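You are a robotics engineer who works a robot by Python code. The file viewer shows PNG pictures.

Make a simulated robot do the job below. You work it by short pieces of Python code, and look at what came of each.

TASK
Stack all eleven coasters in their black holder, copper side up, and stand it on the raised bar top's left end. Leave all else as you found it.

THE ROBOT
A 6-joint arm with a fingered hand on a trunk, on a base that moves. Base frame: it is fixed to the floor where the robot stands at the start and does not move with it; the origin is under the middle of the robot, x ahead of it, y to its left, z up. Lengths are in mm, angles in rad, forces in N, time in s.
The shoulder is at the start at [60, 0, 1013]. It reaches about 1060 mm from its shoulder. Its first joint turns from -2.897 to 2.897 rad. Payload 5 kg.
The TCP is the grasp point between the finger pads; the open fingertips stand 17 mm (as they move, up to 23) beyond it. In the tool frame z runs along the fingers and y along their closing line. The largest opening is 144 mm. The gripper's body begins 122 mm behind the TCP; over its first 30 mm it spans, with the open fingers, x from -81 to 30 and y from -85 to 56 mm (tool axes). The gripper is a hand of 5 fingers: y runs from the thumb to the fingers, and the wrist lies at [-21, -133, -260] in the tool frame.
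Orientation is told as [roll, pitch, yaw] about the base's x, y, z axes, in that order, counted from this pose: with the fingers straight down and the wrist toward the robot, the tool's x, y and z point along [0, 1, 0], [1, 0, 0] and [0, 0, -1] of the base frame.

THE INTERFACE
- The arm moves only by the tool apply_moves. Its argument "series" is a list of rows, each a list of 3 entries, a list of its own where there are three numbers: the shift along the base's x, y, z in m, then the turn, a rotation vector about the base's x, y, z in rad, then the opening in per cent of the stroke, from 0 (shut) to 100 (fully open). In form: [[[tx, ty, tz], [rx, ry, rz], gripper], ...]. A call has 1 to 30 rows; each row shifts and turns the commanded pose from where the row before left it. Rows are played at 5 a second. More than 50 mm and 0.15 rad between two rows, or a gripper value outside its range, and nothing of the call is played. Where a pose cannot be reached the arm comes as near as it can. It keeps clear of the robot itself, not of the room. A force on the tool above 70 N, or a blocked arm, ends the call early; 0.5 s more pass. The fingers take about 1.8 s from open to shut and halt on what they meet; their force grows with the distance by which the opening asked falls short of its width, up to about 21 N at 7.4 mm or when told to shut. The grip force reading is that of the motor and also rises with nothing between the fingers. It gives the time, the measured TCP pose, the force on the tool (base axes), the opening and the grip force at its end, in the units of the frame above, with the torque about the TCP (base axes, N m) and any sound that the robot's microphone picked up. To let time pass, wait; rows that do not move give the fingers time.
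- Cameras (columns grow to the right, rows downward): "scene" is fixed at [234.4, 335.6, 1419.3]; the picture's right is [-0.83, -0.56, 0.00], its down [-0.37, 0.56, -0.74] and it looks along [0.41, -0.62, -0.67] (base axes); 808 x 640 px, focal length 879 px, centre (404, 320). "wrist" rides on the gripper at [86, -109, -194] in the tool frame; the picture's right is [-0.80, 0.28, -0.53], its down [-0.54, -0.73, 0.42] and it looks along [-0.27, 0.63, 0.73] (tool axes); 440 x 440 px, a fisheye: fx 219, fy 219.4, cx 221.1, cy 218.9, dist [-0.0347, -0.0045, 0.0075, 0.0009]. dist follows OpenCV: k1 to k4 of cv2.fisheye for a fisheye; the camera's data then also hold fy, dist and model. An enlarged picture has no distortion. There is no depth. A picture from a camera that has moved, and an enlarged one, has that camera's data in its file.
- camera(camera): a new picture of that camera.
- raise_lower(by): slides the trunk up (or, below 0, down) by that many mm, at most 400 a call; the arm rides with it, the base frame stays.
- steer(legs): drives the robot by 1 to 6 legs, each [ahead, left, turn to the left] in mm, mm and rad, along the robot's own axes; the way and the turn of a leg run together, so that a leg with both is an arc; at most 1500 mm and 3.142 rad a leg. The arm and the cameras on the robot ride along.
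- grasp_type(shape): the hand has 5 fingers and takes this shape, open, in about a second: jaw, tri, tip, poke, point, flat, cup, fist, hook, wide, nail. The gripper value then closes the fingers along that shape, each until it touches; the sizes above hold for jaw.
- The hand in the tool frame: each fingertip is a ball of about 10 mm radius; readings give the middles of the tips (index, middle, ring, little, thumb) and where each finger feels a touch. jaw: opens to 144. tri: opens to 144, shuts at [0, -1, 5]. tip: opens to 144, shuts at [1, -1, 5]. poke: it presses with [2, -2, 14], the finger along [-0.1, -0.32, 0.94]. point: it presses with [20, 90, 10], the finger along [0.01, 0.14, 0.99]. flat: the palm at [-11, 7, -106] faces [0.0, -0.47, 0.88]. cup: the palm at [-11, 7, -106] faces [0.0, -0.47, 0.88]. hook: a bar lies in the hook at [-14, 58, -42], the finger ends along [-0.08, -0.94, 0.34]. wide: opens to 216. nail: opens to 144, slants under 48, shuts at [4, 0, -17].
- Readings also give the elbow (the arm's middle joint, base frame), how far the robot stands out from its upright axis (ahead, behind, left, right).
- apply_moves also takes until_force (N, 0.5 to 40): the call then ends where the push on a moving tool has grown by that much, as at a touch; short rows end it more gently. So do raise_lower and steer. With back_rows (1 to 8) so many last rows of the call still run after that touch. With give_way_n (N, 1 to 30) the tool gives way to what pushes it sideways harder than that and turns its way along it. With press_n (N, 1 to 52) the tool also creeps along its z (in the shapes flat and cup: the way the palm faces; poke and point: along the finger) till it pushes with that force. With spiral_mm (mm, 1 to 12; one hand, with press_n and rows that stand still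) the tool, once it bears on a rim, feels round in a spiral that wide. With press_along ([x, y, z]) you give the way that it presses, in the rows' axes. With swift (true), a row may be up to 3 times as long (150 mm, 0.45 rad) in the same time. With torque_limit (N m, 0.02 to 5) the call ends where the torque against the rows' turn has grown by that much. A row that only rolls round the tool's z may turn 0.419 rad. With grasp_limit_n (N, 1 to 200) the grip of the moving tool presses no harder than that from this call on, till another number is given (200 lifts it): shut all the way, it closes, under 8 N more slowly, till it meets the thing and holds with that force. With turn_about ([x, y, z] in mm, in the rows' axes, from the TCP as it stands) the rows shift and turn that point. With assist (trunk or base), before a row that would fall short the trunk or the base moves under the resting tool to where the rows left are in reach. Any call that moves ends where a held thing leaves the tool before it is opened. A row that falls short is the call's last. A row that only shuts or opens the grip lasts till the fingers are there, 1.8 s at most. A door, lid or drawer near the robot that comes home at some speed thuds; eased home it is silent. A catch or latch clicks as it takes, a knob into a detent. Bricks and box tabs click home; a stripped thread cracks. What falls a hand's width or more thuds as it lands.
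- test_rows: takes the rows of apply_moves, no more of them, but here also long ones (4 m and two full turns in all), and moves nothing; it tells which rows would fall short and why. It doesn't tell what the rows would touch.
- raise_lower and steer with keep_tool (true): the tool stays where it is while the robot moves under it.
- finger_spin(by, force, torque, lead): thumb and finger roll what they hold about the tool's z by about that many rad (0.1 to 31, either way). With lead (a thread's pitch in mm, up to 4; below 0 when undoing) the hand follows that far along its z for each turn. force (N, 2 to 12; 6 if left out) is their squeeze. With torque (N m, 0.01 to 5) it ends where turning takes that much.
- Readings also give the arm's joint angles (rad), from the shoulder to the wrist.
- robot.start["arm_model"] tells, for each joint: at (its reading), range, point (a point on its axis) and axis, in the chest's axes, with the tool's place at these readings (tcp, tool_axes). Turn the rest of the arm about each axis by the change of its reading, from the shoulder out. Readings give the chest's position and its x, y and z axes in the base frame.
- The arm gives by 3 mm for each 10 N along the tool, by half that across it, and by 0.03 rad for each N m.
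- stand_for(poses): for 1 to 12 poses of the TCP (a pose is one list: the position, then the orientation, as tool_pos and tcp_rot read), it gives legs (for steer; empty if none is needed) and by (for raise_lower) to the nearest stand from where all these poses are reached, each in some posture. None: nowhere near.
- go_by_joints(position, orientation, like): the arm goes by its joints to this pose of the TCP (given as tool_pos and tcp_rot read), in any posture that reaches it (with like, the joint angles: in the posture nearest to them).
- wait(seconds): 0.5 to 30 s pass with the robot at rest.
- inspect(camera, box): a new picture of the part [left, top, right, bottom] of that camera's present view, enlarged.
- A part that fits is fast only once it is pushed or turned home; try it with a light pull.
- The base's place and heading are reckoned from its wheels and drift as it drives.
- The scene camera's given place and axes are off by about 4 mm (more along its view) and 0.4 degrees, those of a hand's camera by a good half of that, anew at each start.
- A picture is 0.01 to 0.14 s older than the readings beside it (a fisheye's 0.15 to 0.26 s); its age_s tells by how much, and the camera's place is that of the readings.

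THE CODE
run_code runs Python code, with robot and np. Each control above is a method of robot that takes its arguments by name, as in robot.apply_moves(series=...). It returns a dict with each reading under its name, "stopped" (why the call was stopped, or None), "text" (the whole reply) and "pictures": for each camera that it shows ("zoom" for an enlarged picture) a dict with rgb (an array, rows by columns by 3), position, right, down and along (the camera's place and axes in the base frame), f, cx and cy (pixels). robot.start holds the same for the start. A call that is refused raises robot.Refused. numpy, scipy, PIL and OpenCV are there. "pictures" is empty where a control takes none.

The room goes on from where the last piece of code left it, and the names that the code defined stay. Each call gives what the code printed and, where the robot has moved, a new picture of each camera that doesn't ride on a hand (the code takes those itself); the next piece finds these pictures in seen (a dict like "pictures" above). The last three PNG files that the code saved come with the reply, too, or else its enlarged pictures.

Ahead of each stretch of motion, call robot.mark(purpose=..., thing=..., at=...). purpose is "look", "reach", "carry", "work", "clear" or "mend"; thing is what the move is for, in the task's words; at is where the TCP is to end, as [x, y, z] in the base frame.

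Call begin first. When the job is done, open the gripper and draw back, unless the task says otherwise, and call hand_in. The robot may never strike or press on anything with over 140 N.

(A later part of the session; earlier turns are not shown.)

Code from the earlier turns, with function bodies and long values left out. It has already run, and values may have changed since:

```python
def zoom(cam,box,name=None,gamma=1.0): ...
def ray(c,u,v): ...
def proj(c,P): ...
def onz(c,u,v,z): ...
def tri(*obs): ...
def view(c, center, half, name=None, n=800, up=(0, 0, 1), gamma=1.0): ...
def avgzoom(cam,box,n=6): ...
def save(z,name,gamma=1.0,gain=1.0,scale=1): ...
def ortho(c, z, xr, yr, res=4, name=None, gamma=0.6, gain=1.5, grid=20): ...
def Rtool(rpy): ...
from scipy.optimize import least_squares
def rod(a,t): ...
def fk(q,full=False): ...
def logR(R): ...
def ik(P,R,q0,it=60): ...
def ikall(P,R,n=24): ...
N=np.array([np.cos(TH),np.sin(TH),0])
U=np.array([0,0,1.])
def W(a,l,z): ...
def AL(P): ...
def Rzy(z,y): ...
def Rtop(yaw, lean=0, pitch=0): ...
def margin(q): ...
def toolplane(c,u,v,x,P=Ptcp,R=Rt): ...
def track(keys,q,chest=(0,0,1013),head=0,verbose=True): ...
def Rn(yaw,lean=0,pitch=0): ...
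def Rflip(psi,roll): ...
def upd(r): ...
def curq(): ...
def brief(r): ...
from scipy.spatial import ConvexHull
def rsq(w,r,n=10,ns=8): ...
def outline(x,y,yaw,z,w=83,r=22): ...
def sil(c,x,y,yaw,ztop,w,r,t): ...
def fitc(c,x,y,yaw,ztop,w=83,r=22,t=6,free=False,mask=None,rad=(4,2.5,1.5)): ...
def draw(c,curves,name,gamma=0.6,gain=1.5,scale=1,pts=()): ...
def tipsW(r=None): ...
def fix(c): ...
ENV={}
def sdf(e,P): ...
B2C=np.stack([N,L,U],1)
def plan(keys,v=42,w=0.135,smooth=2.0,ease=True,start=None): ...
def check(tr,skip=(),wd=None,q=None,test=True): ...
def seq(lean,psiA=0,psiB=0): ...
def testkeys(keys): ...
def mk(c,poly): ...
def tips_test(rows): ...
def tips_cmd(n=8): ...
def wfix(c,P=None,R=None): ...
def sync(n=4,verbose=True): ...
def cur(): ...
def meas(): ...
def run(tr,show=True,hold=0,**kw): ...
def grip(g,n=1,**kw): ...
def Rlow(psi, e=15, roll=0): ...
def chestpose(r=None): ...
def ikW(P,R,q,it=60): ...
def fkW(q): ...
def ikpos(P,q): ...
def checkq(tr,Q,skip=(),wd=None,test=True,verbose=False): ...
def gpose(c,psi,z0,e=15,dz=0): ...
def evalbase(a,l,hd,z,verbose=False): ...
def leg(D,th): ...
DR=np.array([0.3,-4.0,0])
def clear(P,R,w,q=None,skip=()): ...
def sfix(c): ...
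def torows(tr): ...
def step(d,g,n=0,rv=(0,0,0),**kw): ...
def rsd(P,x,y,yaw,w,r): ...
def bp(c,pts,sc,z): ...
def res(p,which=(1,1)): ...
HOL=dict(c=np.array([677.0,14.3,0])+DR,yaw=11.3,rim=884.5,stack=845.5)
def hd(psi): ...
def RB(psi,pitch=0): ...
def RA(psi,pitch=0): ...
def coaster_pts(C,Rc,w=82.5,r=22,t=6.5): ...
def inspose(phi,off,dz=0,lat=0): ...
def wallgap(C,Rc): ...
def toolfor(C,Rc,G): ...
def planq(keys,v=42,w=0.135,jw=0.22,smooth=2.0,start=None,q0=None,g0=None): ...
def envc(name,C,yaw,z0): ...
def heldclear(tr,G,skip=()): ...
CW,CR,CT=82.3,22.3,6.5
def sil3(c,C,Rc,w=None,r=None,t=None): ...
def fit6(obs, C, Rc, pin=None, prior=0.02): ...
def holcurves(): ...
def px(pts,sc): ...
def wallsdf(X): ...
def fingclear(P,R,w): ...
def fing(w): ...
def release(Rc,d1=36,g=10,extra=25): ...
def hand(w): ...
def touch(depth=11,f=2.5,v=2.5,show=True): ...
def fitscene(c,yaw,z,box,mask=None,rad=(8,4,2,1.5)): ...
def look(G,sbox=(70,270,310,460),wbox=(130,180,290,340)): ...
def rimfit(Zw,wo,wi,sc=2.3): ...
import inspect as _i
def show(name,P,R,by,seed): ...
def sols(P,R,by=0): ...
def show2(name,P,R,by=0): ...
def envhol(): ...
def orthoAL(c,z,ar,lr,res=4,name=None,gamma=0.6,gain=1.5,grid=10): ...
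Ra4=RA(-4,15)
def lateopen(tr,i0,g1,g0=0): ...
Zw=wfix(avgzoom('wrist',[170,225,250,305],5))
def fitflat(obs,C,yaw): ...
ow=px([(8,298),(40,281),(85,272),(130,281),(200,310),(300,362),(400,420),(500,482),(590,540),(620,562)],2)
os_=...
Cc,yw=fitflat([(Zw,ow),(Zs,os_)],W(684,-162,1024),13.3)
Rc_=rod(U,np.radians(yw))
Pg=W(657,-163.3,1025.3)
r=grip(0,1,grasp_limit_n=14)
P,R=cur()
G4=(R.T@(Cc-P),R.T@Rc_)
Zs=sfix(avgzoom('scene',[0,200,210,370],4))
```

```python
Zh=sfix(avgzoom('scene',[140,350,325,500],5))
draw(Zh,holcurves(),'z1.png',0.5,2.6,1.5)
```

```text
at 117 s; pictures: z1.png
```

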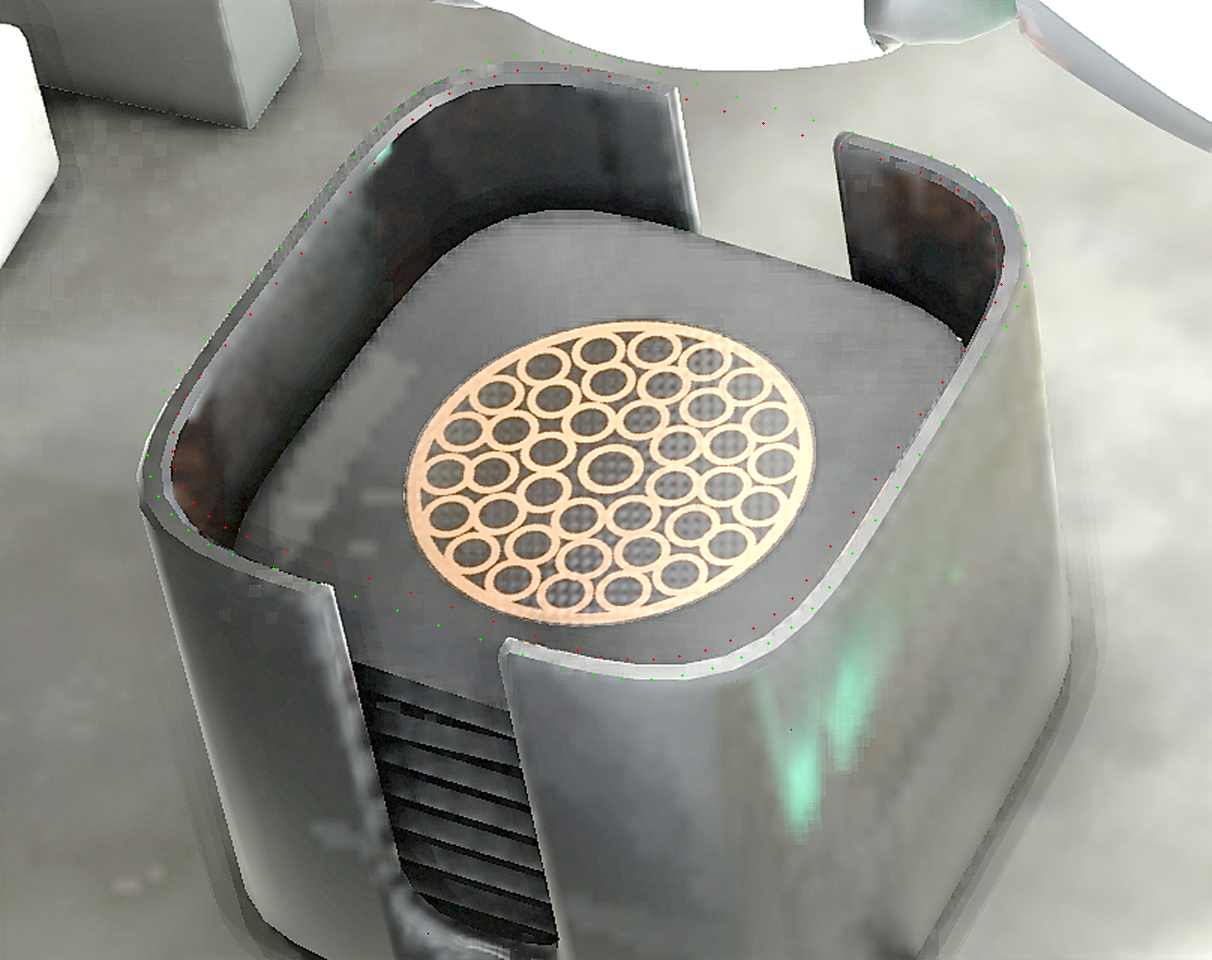

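```python
def holfit(c,wo,wi,sc):
    def ringd(p,pts,w_,r_):
        O=outline(p[0],p[1],p[2],HOL['rim'],w_,r_)[0];X=np.array([onz(c,u,v,HOL['rim']) for u,v in px(pts,sc)]).reshape(-1,3)
        return rsd(X,p[0],p[1],p[2],w_,r_)
    s=least_squares(lambda p:np.r_[ringd(p,wo,94.3,23.5),ringd(p,wi,88.1,20.4)],np.r_[HOL['c'][:2],HOL['yaw']],loss='soft_l1',f_scale=0.4)
    print(s.x.round(1),s.fun.round(1));return s.x
wo=[(138,480),(165,400),(230,312),(300,220),(380,125),(460,73),(540,62),(620,74),(670,88),(860,134),(940,160),(1005,200),(1026,250),(990,340),(940,432),(870,538),(800,628),(740,672),(660,681),(580,673),(520,656),(300,592),(220,562),(160,526)]
wi=[(171,465),(200,385),(270,282),(340,195),(420,118),(500,85),(580,85),(660,103),(870,152),(940,176),(990,220),(1002,255),(960,355),(900,458),(830,568),(770,632),(690,663),(600,660),(530,645),(300,575),(220,545),(180,505)]
p=holfit(Zh,wo,wi,1.5)
HOL['c']=np.array([p[0],p[1],0]);HOL['yaw']=float(p[2]);envhol();print(AL(HOL['c']))
hh=np.array([np.cos(np.radians(HOL['yaw'])),np.sin(np.radians(HOL['yaw'])),0]);vv=np.cross(U,hh)
print(G4)
def Gtilt(G,deg):
    Rr=rod([1,0,0],np.radians(deg));pin=np.array([0.7,-2,4.9]);return (pin+Rr@(G[0]-pin),Rr@G[1])
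for dg in (0,10,19):
    Gx=Gtilt(G4,dg);print('tilt',dg,Gx[1][:,0].round(2))
    for phi in (25,30,35,40,45):
        C_,R_=inspose(phi,7,0);Pp,Rp=toolfor(C_,R_,Gx);q,ok=ikW(Pp,Rp,curq());q2,ok2=ikW(Pp-36*R_[:,0],Rp,curq())
        print('  ',phi,AL(Pp),fingclear(Pp,Rp,6),fingclear(Pp,Rp,15),fingclear(Pp-14*R_[:,0],Rp,15),fingclear(Pp-28*R_[:,0],Rp,15),'wall %.1f'%wallgap(C_,R_),q.round(2),ok,q2[2].round(2),ok2)
```

```text
[622.    0.1  14.1] [ 1.1  0.4  0.5  0.3 -0.5  0.5  0.   0.1 -0.   0.7  0.1  0.9  0.7 -0.2
  0.4 -0.3 -0.6  0.8 -0.4 -0.2 -0.1  0.  -0.6  0.6  0.1  0.7  1.4  0.7
 -0.8 -0.6 -0.5  0.1  1.2  0.8  0.7  0.7  0.3  0.6  0.3  0.3  0.4  0.3
  1.1  0.7  0.4  0.3]
[ 593.9 -184.9    0. ]
(array([ 0.616,  5.707, 28.207]), array([[ 0.002,  1.   ,  0.   ],
       [ 0.259, -0.001,  0.966],
       [ 0.966, -0.002, -0.259]]))
tilt 0 [0.   0.26 0.97]
   25 [ 569.6 -184.1  894. ] [-10.2, 25.9] [-11.5, 30.1] [-9.8, 24.2] [1.3, 23.5] wall 2.8 [ 0.19  0.34  2.47  0.66 -1.42  0.33] True 2.57 False
   30 [ 572.8 -184.3  899.2] [-2.9, 31.2] [-6.3, 35.5] [-2.5, 30.9] [5.7, 30.9] wall 2.8 [ 0.2   0.26  2.46  0.59 -1.19  0.22] True 2.55 True
   35 [ 576.5 -184.5  904.2] [4.2, 36.6] [1.0, 41.1] [4.9, 37.6] [12.3, 38.2] wall 2.8 [ 0.21  0.19  2.42  0.55 -0.98  0.11] True 2.51 True
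   40 [ 580.6 -184.7  908.7] [11.6, 41.9] [8.3, 41.6] [12.2, 44.3] [19.5, 45.4] wall 2.7 [ 0.22  0.15  2.38  0.53 -0.77  0.  ] True 2.45 True
   45 [ 585.  -185.   912.9] [18.9, 41.2] [15.5, 39.6] [19.5, 50.8] [26.6, 52.6] wall 2.4 [ 0.23  0.12  2.32  0.54 -0.57 -0.13] True 2.38 True
tilt 10 [0.   0.09 1.  ]
   25 [ 568.9 -184.1  893.5] [-13.1, 24.9] [-11.4, 28.9] [-10.0, 24.1] [-1.3, 24.7] wall 2.8 [ 0.19  0.5   2.46  0.82 -1.84  0.54] True 2.56 True
   30 [ 572.  -184.2  898.8] [-7.4, 30.4] [-10.3, 34.7] [-4.1, 31.0] [3.4, 32.1] wall 2.8 [ 0.19  0.4   2.47  0.72 -1.6   0.41] True 2.57 False
   35 [ 575.6 -184.4  903.8] [-0.1, 36.1] [-3.1, 40.5] [3.1, 38.0] [10.2, 39.4] wall 2.8 [ 0.2   0.31  2.46  0.64 -1.38  0.3 ] True 2.55 True
   40 [ 579.7 -184.7  908.5] [7.2, 41.9] [4.1, 44.7] [10.3, 44.8] [17.5, 46.8] wall 2.7 [ 0.21  0.24  2.44  0.58 -1.15  0.2 ] True 2.52 True
   45 [ 584.1 -184.9  912.7] [14.6, 43.5] [11.5, 42.8] [17.7, 51.5] [24.6, 54.0] wall 2.4 [ 0.21  0.18  2.4   0.54 -0.94  0.09] True 2.47 True
tilt 19 [ 0.   -0.07  1.  ]
   25 [ 568.3 -184.   893. ] [-12.9, 23.7] [-13.4, 27.5] [-12.1, 23.8] [-3.5, 25.6] wall 2.8 [ 0.19  0.66  2.41  1.03 -2.23  0.78] True 2.51 True
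   30 [ 571.4 -184.2  898.3] [-10.7, 29.5] [-12.6, 33.6] [-6.3, 30.9] [1.6, 32.9] wall 2.8 [ 0.19  0.56  2.44  0.89 -1.99  0.62] True 2.54 True
   35 [ 574.9 -184.4  903.4] [-4.7, 35.5] [-7.3, 39.7] [0.6, 38.0] [8.7, 40.3] wall 2.8 [ 0.19  0.46  2.46  0.77 -1.75  0.49] True 2.55 True
   40 [ 578.9 -184.6  908.1] [2.5, 41.4] [-0.1, 45.8] [7.9, 44.9] [15.9, 47.6] wall 2.7 [ 0.2   0.36  2.46  0.68 -1.52  0.37] True 2.54 True
   45 [ 583.3 -184.9  912.4] [9.7, 45.7] [7.0, 45.7] [15.1, 51.8] [23.1, 54.9] wall 2.4 [ 0.2   0.29  2.44  0.61 -1.29  0.26] True 2.52 True
at 117 s; pictures: none, as the robot has not moved
```

```python
P,R=cur();G=Gtilt(G4,5)
C_,R_=inspose(40,9,0);Pi,Ri=toolfor(C_,R_,G);Pp=Pi+U*44
tr,Q=planq([dict(P=P+U*18-6*N,R=R,v=10),dict(P=Pp,R=Ri,v=26,via=[(0.25,W(612,-170,1050)),(0.5,W(580,-177,1028)),(0.75,W(574,-182,988))])],g0=0)
checkq(tr,Q,skip=('c4',))
for dg in (0,10,19): heldclear(tr[2:],Gtilt(G4,dg),skip=('c4',))
print([round(float(sdf(ENV['bar'],(coaster_pts(P+R@Gtilt(G4,19)[0],R@Gtilt(G4,19)[1])-DR)@B2C).min()),1) for P,R,g in tr])
robot.mark(purpose='carry',thing='coaster',at=Pi.round(0).tolist())
r=run(tr,hold=2)
Zs,Zw=look(G,(120,280,360,470))
```

```text
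rows 10 rot 0.61 max step 26 mm 0.101 rad q_end [ 0.21  0.07  2.41  0.54 -0.81  0.  ] margin 0.10 min|q6| 0.81
 clear {'bar': (1.2, 'ttip', 0)}
 test: every row is in reach
 held {'bar': (4.3, 3), 'holder': (23.4, 8)}
 held {'bar': (-2.4, 0), 'holder': (14.8, 8)}
 held {'bar': (-12.0, 0), 'holder': (8.3, 8)}
[-12.0, -12.0, -12.0, -4.8, -4.5, 6.6, 27.4, 53.1, 77.4, 91.9, 95.6]
  stopped None
  clock 119.5
  tool_pos [606.6, -5.1, 952.8]
  tcp_rot [-0.001, -0.698, 0.243]
  contact_force [0.0, -0.6, -0.5]
  ft_torque [0.01, 0.02, 0.02]
  width 3.3
  finger_force 13.9
  fingertips [[1.9, 10.0, 5.9], [-11.8, -3.3, -83.6], [-34.9, -6.1, -93.6], [-51.9, -7.7, -99.9], [0.5, -12.9, 2.9]]
  joint angles [0.208, 0.065, 0.0, 2.402, 0.552, -0.806, -0.005]
  chest position [-7.1, -282.6, 1013.8]
  mean force [0.43, 0.28, -0.53]
  touch [[0.4, 3.0, 5.5], None, None, None, [0.7, -3.7, 3.0]]
  joints allow a turn about the tool's z of [2.094, -3.316]
  AL [ 577.6 -185.3  952.8]
  meas-cmd [-0.2 -0.8  0.2] [ 0.001  0.    -0.003]
at 120 s; pictures: scene, z1.png, z2.png
```

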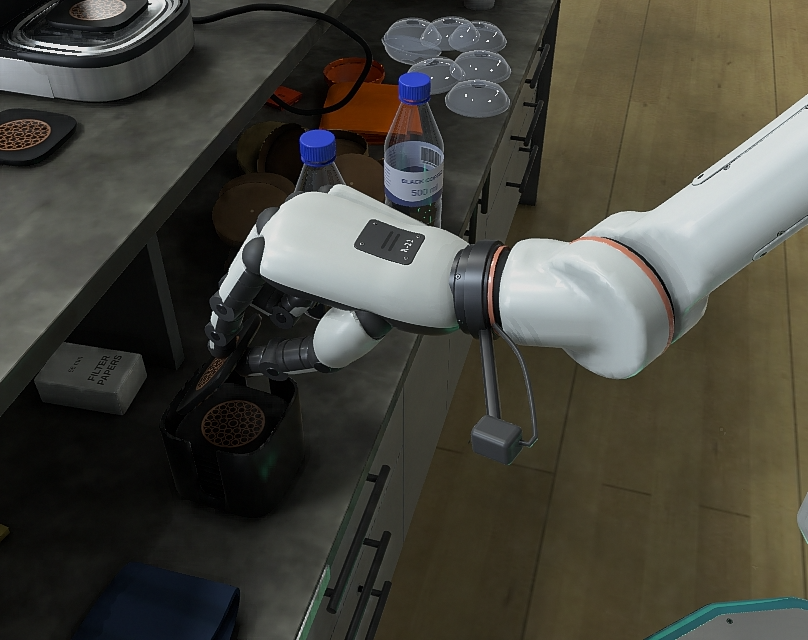

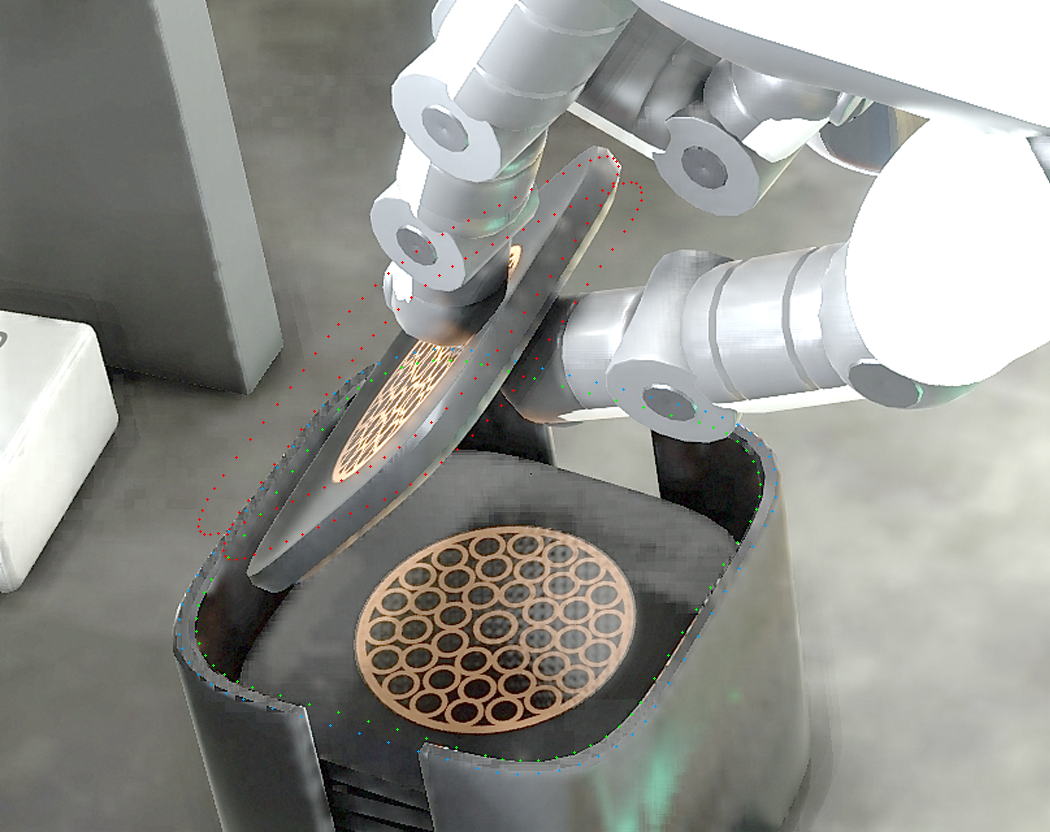

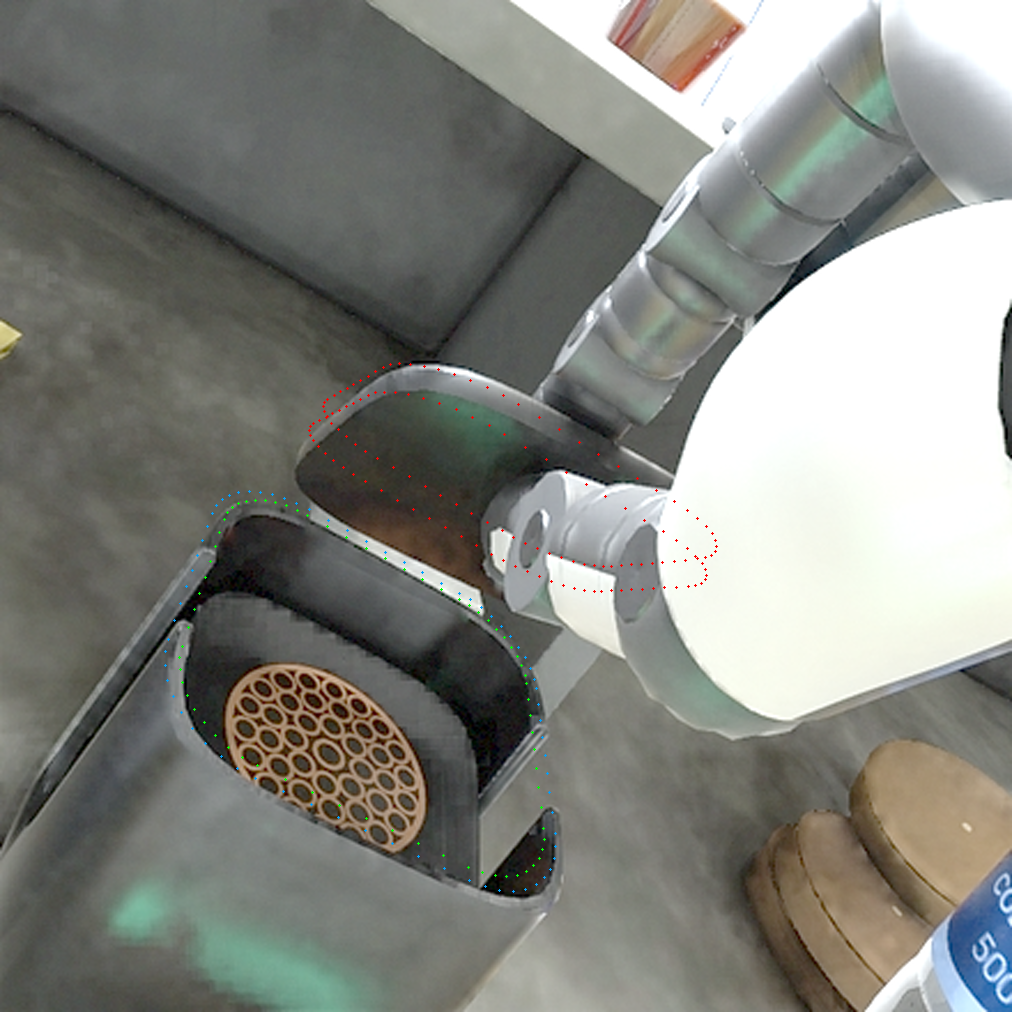

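```python
wo=[(222,520),(250,502),(290,509),(340,537),(420,580),(490,620),(525,662),(543,712),(561,850),(555,895),(520,908),(470,893),(380,860),(300,820),(230,779),(185,738),(173,680)]
wi=[(255,514),(290,519),(350,552),(420,589),(485,628),(520,670),(536,715),(552,850),(545,886),(515,897),(470,884),(380,851),(300,812),(235,772),(195,735),(183,680)]
Zw2,shift=rimfit(Zw,wo,wi)
ow=px([(296,470),(304,445),(330,413),(370,383),(415,366),(460,369),(510,387),(580,421),(660,467),(300,490),(325,510),(400,551),(470,586)],2.3)
os_=px([(249,572),(258,545),(290,495),(340,425),(385,358),(560,172),(597,147),(612,153),(620,175),(605,215),(570,280),(490,408),(440,466),(380,520),(320,568),(280,592),(257,587)],1.3)
P,R=cur();G1=Gtilt(G4,19)
Cn,Rn_,s=fit6([(Zw2,ow),(Zs,os_)],P+R@G1[0],R@G1[1]);print(s.x.round(3),s.fun.round(1))
G=(R.T@(Cn-P),R.T@Rn_);print(G)
Hm=np.stack([hh,vv,U],1);print('rel holder',((Cn-HOL['c'])@Hm).round(1),(Hm.T@Rn_).round(3))
cv=[coaster_pts(Cn,Rn_)]+holcurves();draw(Zs,cv,'z1.png',0.5,2.6,1.3);draw(Zw2,cv,'z2.png',0.5,2.6,2.3)
```

```text
camera shift [3.4 2.9 0.4] res 0.45
[-2.226  2.786  5.756 -0.053 -0.07  -0.021] [-0.7 -0.2  0.8 -0.  -0.   0.1 -0.3  0.4 -0.1  0.1 -0.3  0.2  0.4  0.2
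  0.3  0.2 -0.5 -0.7  0.3 -0.   0.4 -1.1 -0.3  0.4  0.6  0.2 -0.   0.2
 -0.4  1.  -0.  -0.1 -0. ]
(array([ 3.85 ,  0.266, 24.08 ]), array([[-0.017,  0.998,  0.054],
       [ 0.   , -0.054,  0.999],
       [ 1.   ,  0.017,  0.001]]))
rel holder [ -0.1   3.2 934.3] [[ 0.643 -0.028  0.765]
 [-0.02   0.998  0.053]
 [-0.766 -0.049  0.641]]
at 120 s; pictures: z1.png, z2.png
```

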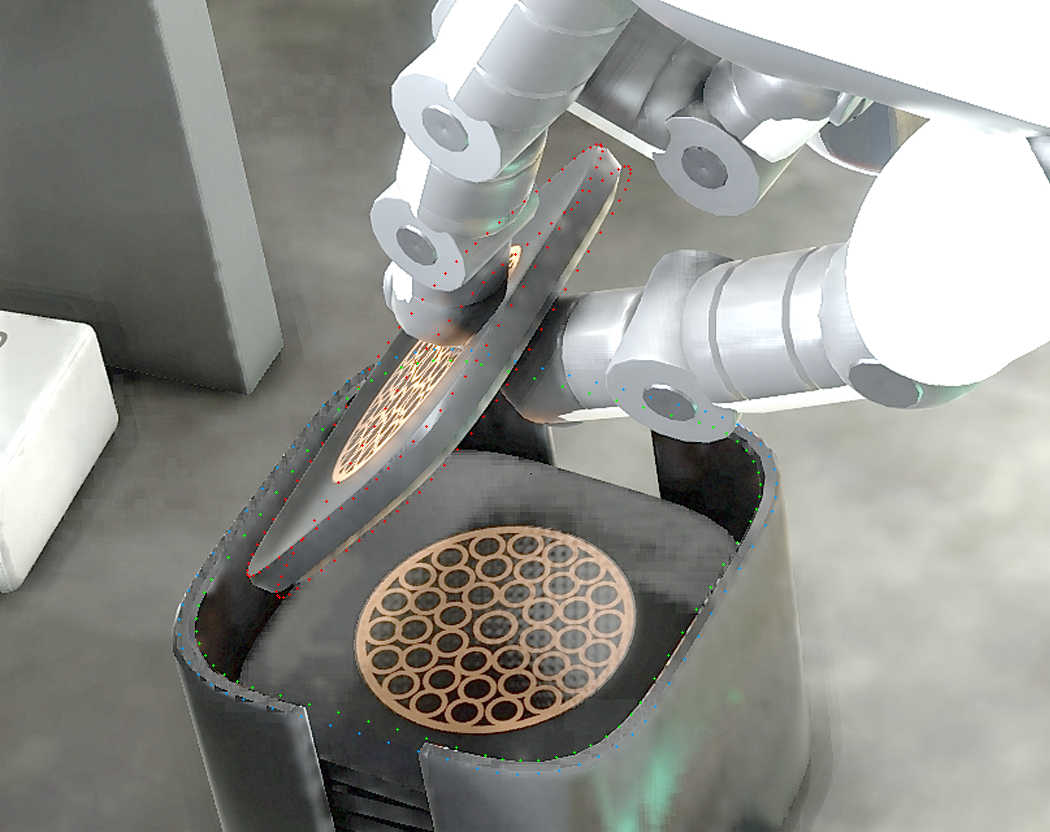

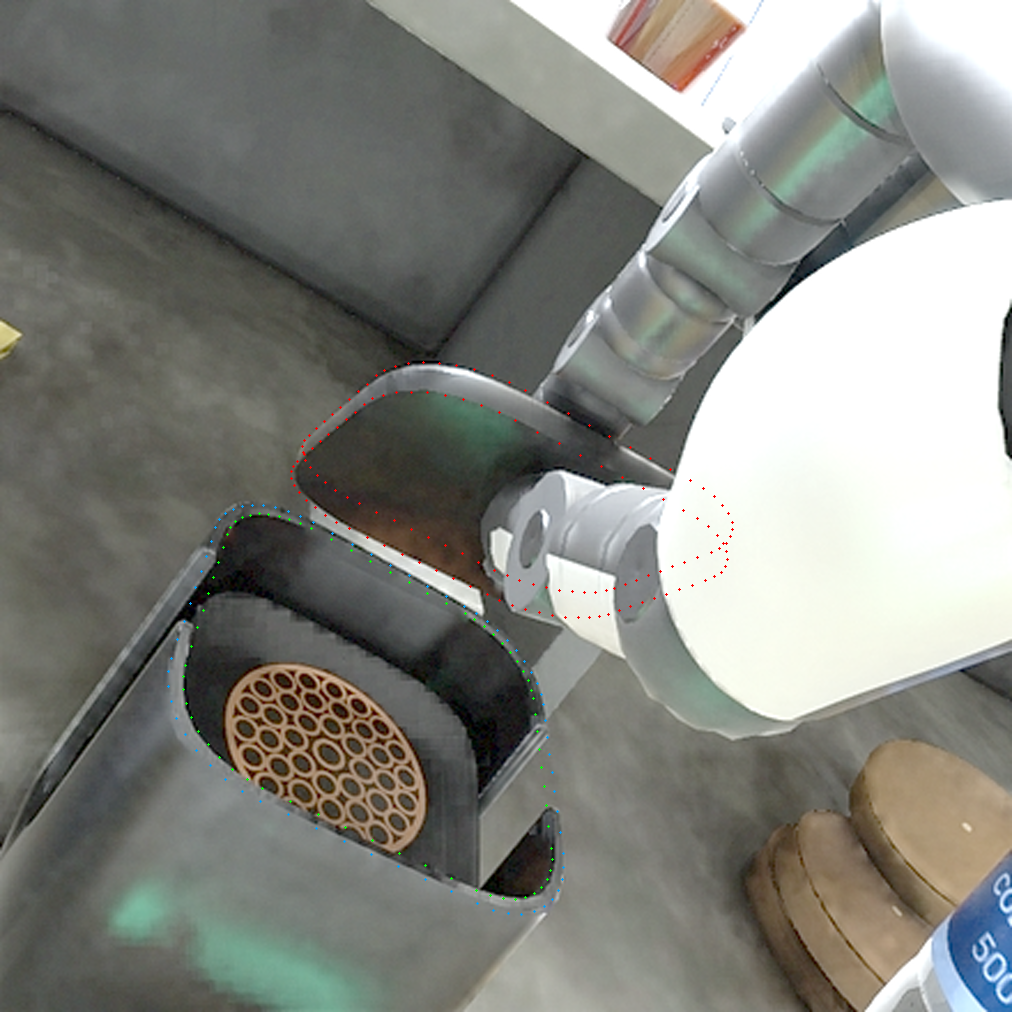

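```python
Cf,Rcf=inspose(44,7.5,0,0);Pf,Rf=toolfor(Cf,Rcf,G)
print(AL(Pf),fingclear(Pf,Rf,6),fingclear(Pf,Rf,15),wallgap(Cf,Rcf),ikW(Pf-36*Rcf[:,0],Rf,curq()))
Pm=Pf+U*19
robot.mark(purpose='carry',thing='coaster',at=Pf.round(0).tolist())
tr=plan([(Pf+U*30,Rf,0,9),(Pm,Rf,0,6)])
print([round(wallgap(P+R@G[0],R@G[1]),1) for P,R,g in tr])
r=run(tr,hold=2)
Zs,Zw=look(G,(140,330,320,480),(130,200,270,340))
```

```text
[ 585.2 -188.7  907.2] [6.8, 40.3] [3.9, 39.8] 2.6003615972412675 (array([ 0.196,  0.143,  2.504,  0.609, -1.139,  0.22 ]), True)
[99, 99, 99, 99, 99, np.float64(7.3), np.float64(6.5)]
  stopped None
  clock 121.2
  tool_pos [614.4, -5.7, 926.7]
  tcp_rot [0.071, -0.805, 0.174]
  contact_force [0.0, 0.1, 0.0]
  ft_torque [0.01, -0.02, 0.02]
  width 3.3
  finger_force 13.9
  fingertips [[1.9, 10.0, 5.9], [-11.8, -3.3, -83.6], [-34.9, -6.1, -93.6], [-51.9, -7.7, -99.9], [0.5, -12.9, 2.9]]
  joint angles [0.211, 0.213, 0.0, 2.428, 0.588, -1.134, 0.223]
  chest position [-6.9, -282.6, 1013.8]
  mean force [-0.13, -0.09, -0.68]
  touch [[0.8, 3.9, 5.4], None, None, None, [0.4, -3.9, 3.6]]
  joints allow a turn about the tool's z of [2.269, -3.142]
  AL [ 584.9 -188.1  926.7]
  meas-cmd [-0.4  0.4  0.5] [-0.001 -0.004  0.003]
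at 121 s; pictures: scene, z1.png, z2.png
```

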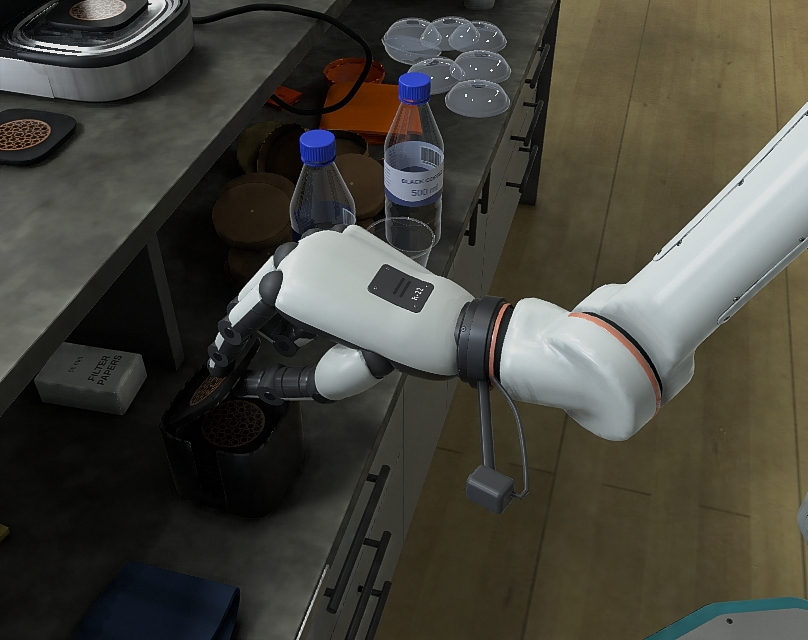

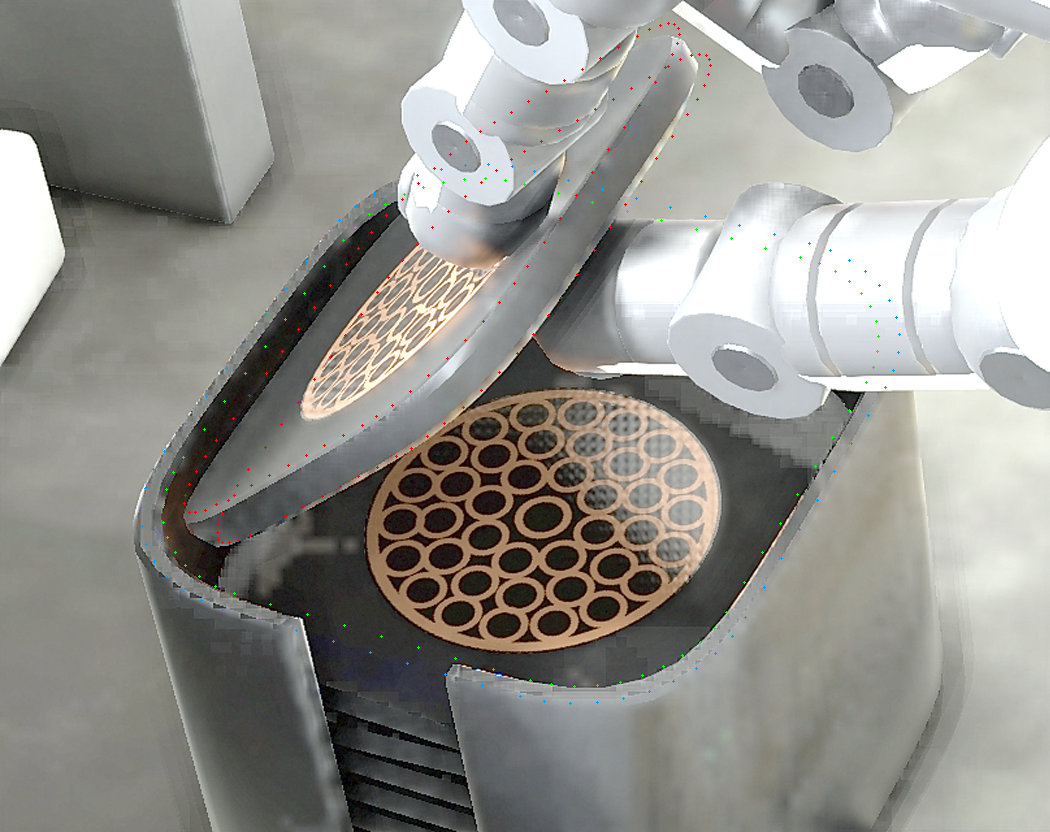

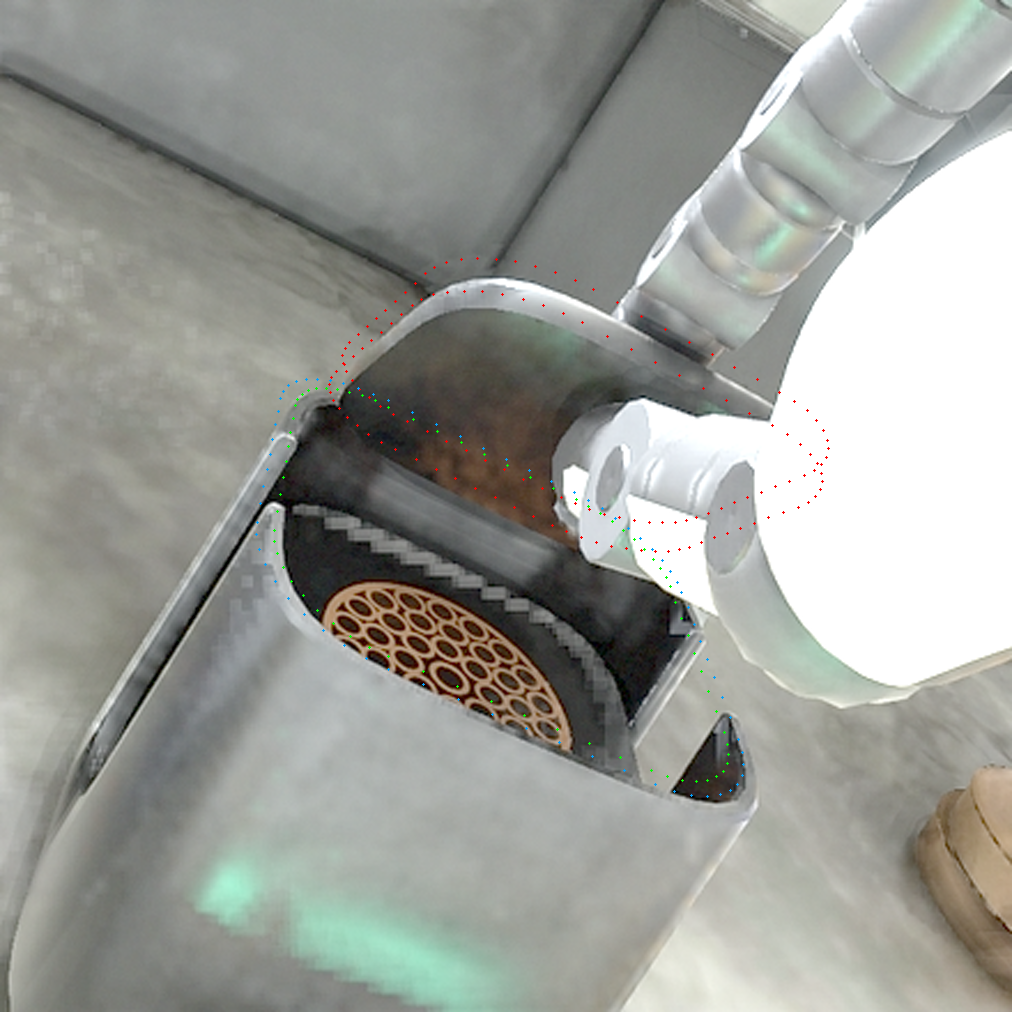

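```python
r=run(plan([(Pf+U*0.5,Rf,0,4.5)]),until_force=3)
P,R=cur();print('left to go',(P-Pf).round(1))
if P[2]-Pf[2]<4:
    tr=release(Rcf)[:8]
    u_=Rcf[:,0];tr+=[(tr[-1][0]+U*s-hh*s*0.25,R,10) for s in (5,11)]
    print(robot.test_rows(series=torows(tr))['text'].split('\n')[0])
    robot.mark(purpose='clear',thing='coaster',at=tr[-1][0].round(0).tolist())
    r=run(tr,hold=1)
Zs=sfix(avgzoom('scene',[140,330,320,480],3)); save(Zs,'z1.png',0.5,2.4)
```

```text
stopped None
  clock 123.1
  tool_pos [614.2, -6.4, 909.5]
  tcp_rot [0.071, -0.805, 0.172]
  contact_force [-0.6, 0.7, 0.5]
  ft_torque [-0.02, -0.01, -0.03]
  width 3.5
  finger_force 13.7
  fingertips [[1.9, 10.0, 5.9], [-11.8, -3.3, -83.6], [-34.9, -6.1, -93.6], [-51.9, -7.7, -99.9], [1.3, -13.4, 3.1]]
  joint angles [0.213, 0.264, 0.0, 2.426, 0.595, -1.192, 0.26]
  chest position [-7.0, -282.6, 1013.8]
  touch [[2.0, 2.9, 5.9], None, None, None, [0.5, -4.4, 3.0]]
  joints allow a turn about the tool's z of [2.269, -3.142]
  AL [ 584.5 -188.8  909.5]
  meas-cmd [-0.6 -0.3  1.8] [-0.001 -0.004  0.001]
left to go [-0.  -0.   0.5]
every row is in reach
  stopped None
  clock 125.5
  tool_pos [586.2, -12.9, 944.4]
  tcp_rot [0.07, -0.805, 0.172]
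  contact_force [-1.4, 0.1, -0.1]
  ft_torque [0.0, 0.01, -0.02]
  width 15.0
  finger_force 0.2
  fingertips [[0.7, 17.8, 5.1], [-11.9, -5.7, -68.4], [-35.2, -9.5, -79.4], [-52.1, -11.8, -87.5], [0.2, -17.7, 3.7]]
  joint angles [0.194, 0.103, 0.0, 2.51, 0.606, -1.103, 0.194]
  chest position [-7.1, -282.6, 1013.8]
  joints allow a turn about the tool's z of [2.269, -3.142]
  AL [ 555.8 -186.6  944.4]
  meas-cmd [-0.8  0.2  0.7] [-0.001 -0.004  0.   ]
at 125 s; pictures: scene, z1.png
```

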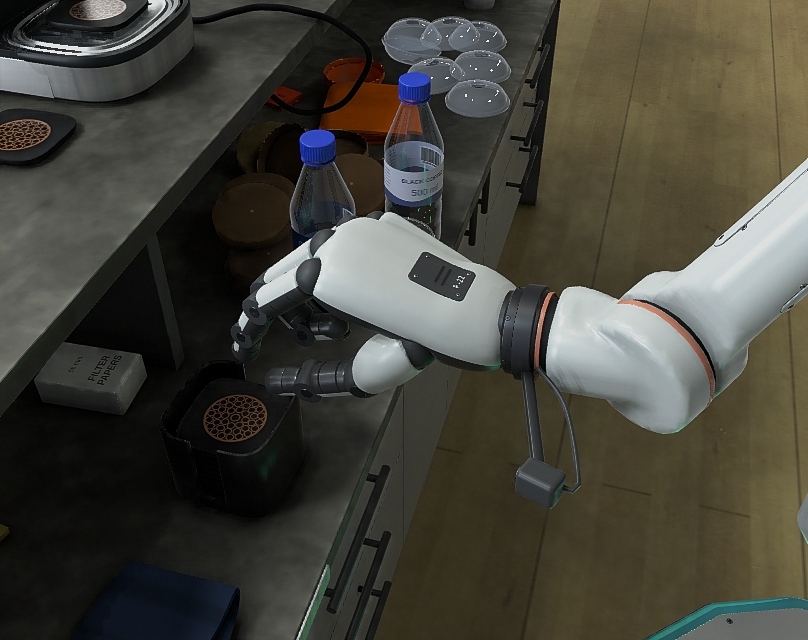

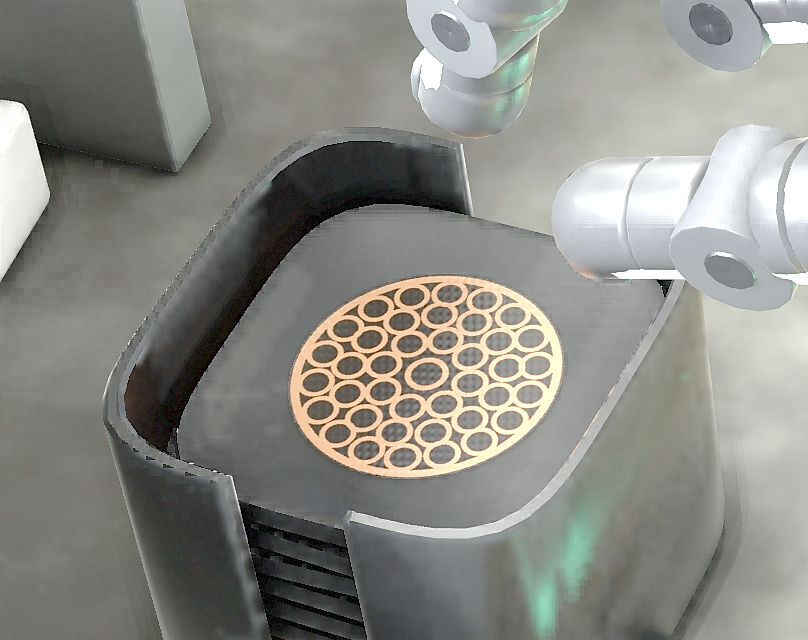

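```python
HOL['stack']+=6.7;del ENV['c4']
Z3=sfix(avgzoom('scene',[0,75,135,185],4))
orthoAL(Z3,1027,(770,900),(-375,-245),6,'z1.png',0.55,1.8)
Z5=sfix(avgzoom('scene',[10,0,210,130],4));save(Z5,'z2.png',0.6,1.6,1.6)
orthoAL(Z5,1075,(730,900),(-560,-360),5,'z3.png',0.55,1.6)
```

```text
at 125 s; pictures: z1.png, z2.png, z3.png
```

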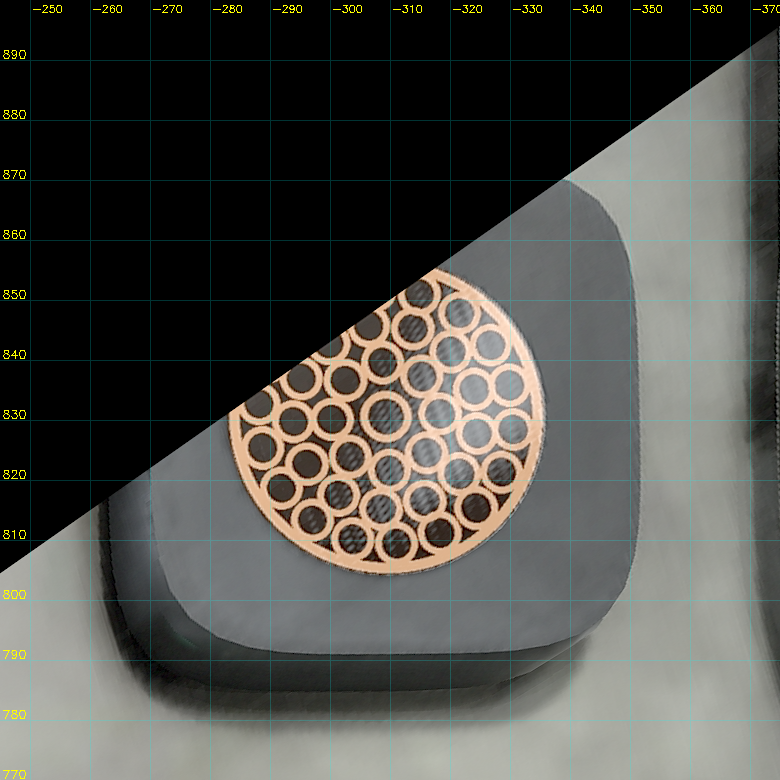

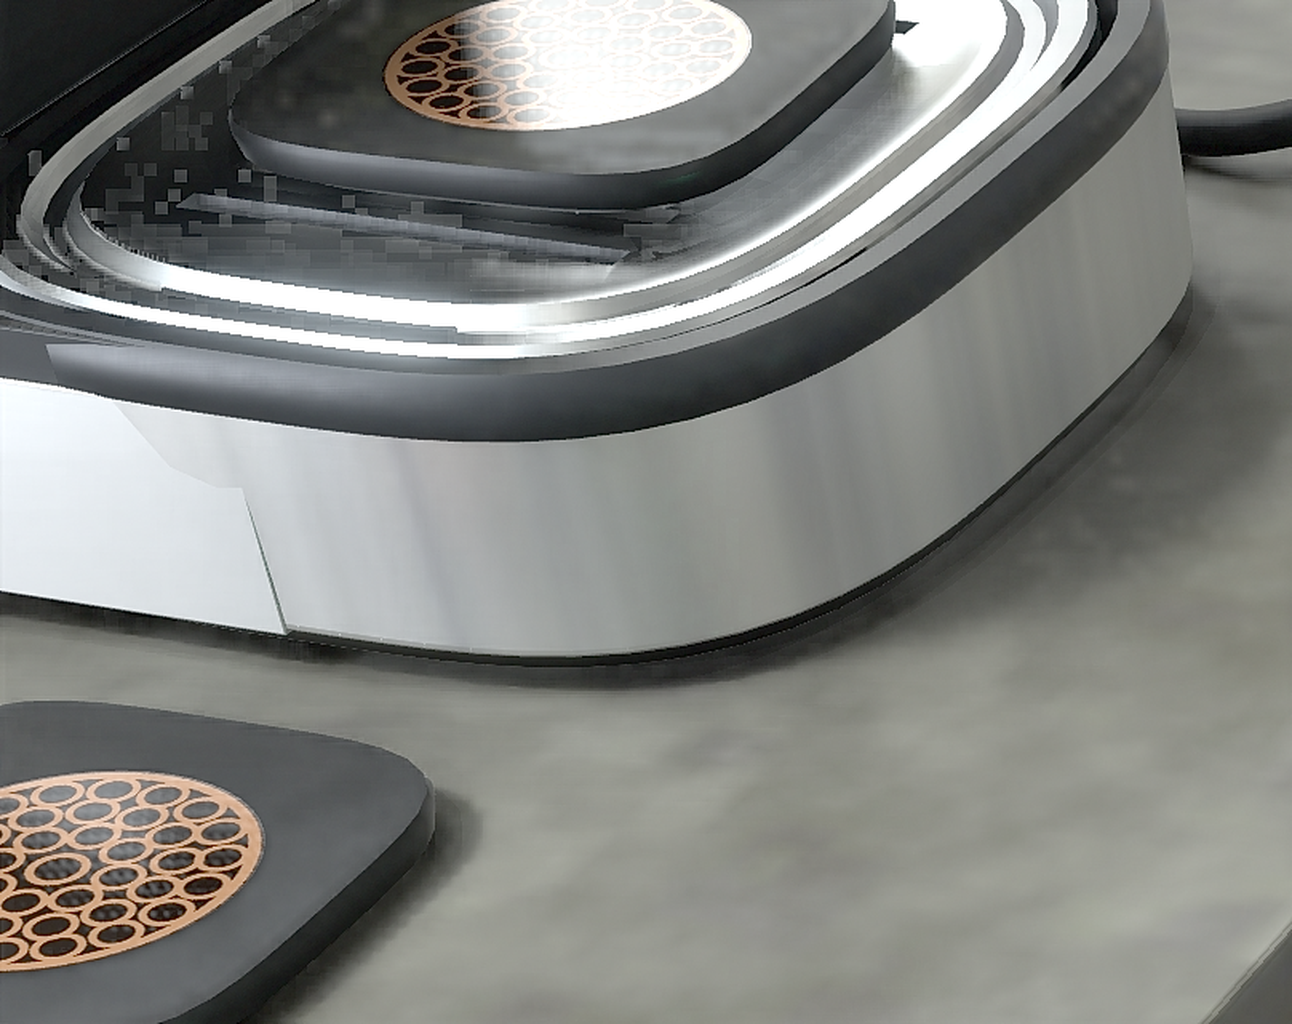

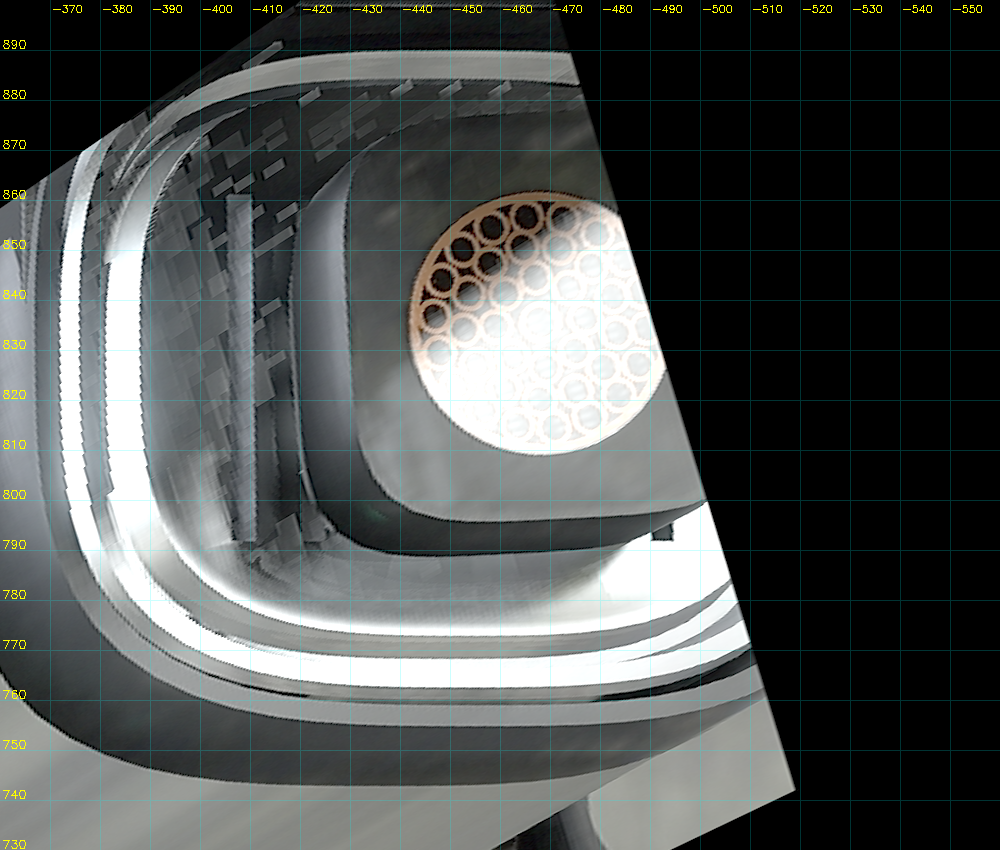

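```python
C3=W(830.7,-309.3,1027.3);envc('c3',C3,17.3,1020.8)
ENV['tray']=('box',(757,-555,1021),(1050,-364,1072))
Rl=Rlow(-6,38);tipm=Rl@np.array([0.9,0,4.2]);Pt=C3-tipm*[1,1,0]+U*21
print(sols(Pt,Rl))
P,R=cur()
tr,Q=planq([dict(P=Pt+U*14,R=Rl,g=0,seed=[0.6,0.68,1.12,-1.8,-0.95,0.85],via=[(0.25,W(580,-195,1020)),(0.45,W(635,-215,1075)),(0.7,W(730,-262,1085))]),dict(P=Pt,R=Rl,v=12)])
checkq(tr,Q,verbose=True)
```

```text
[array([ 0.632,  0.75 ,  0.966, -1.808, -1.095,  0.946]), array([ 0.632,  0.75 ,  0.966,  0.741,  1.095, -2.787])]
    0 [ 556.6 -187.1  943.7] [ 0.19  0.1   2.51  0.61 -1.1   0.19] z [ 0.72 -0.02 -0.69] y [ 0.69 -0.09  0.72]
    1 [ 557.5 -187.3  950.8] [ 0.21  0.09  2.51  0.55 -1.1   0.21] z [ 0.73 -0.01 -0.68] y [ 0.68 -0.07  0.73]
    2 [ 562.2 -188.4  970.9] [ 0.27  0.06  2.51  0.4  -1.1   0.26] z [ 0.76  0.02 -0.65] y [ 0.65 -0.01  0.76]
    3 [ 570.6 -190.9  997.2] [ 0.35  0.04  2.49  0.19 -1.1   0.33] z [ 0.79  0.06 -0.62] y [0.61 0.09 0.79]
    4 [ 583.5 -194.9 1023.6] [ 0.43  0.04  2.43 -0.01 -1.1   0.4 ] z [ 0.81  0.1  -0.58] y [0.56 0.19 0.81]
    5 [ 602.6 -201.3 1050. ] [ 0.5   0.06  2.34 -0.22 -1.1   0.46] z [ 0.82  0.13 -0.56] y [0.5  0.29 0.81]
    6 [ 627.1 -210.4 1070. ] [ 0.56  0.1   2.22 -0.42 -1.11  0.53] z [ 0.83  0.15 -0.54] y [0.45 0.41 0.8 ]
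    7 [ 654.  -221.8 1079.3] [ 0.61  0.17  2.08 -0.61 -1.11  0.59] z [ 0.82  0.16 -0.55] y [0.4  0.52 0.76]
    8 [ 681.8 -235.6 1083. ] [ 0.64  0.25  1.92 -0.79 -1.11  0.65] z [ 0.81  0.16 -0.56] y [0.35 0.62 0.7 ]
    9 [ 708.6 -249.7 1084.9] [ 0.67  0.33  1.77 -0.95 -1.11  0.7 ] z [ 0.81  0.15 -0.57] y [0.31 0.72 0.63]
    10 [ 732.6 -262.  1085.1] [ 0.68  0.41  1.61 -1.11 -1.11  0.76] z [ 0.8   0.13 -0.58] y [0.26 0.8  0.54]
    11 [ 754.4 -272.8 1083.5] [ 0.68  0.48  1.47 -1.26 -1.11  0.81] z [ 0.79  0.11 -0.6 ] y [0.22 0.87 0.44]
    12 [ 775.  -282.9 1079.9] [ 0.67  0.55  1.32 -1.41 -1.11  0.85] z [ 0.79  0.07 -0.61] y [0.18 0.93 0.33]
    13 [ 794.8 -292.5 1074.6] [ 0.66  0.62  1.18 -1.56 -1.11  0.9 ] z [ 0.79  0.02 -0.62] y [0.14 0.97 0.22]
    14 [ 813.5 -301.6 1067.6] [ 0.65  0.69  1.04 -1.71 -1.11  0.95] z [ 0.78 -0.03 -0.62] y [0.12 0.99 0.1 ]
    15 [ 825.1 -307.6 1058.8] [ 0.63  0.74  0.97 -1.8  -1.11  0.97] z [ 0.78 -0.07 -0.62] y [0.11 0.99 0.02]
    16 [ 827.9 -309.  1051.1] [ 0.63  0.75  0.96 -1.81 -1.1   0.95] z [ 0.78 -0.08 -0.62] y [0.1  0.99 0.  ]
    17 [ 828.  -309.  1048.3] [ 0.63  0.75  0.97 -1.81 -1.1   0.95] z [ 0.78 -0.08 -0.62] y [0.1  0.99 0.  ]
rows 17 rot 1.71 max step 33 mm 0.128 rad q_end [ 0.63  0.75  0.97 -1.81 -1.1   0.95] margin 0.05 min|q6| 1.10
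 clear {'tray': (6.7, 'tMCP', 17), 'c3': (7.0, 'ttip', 17), 'bar': (13.3, 'ttip', 17), 'holder': (31.4, 'ttip', 0)}
 test: every row is in reach
at 125 s; pictures: scene
```

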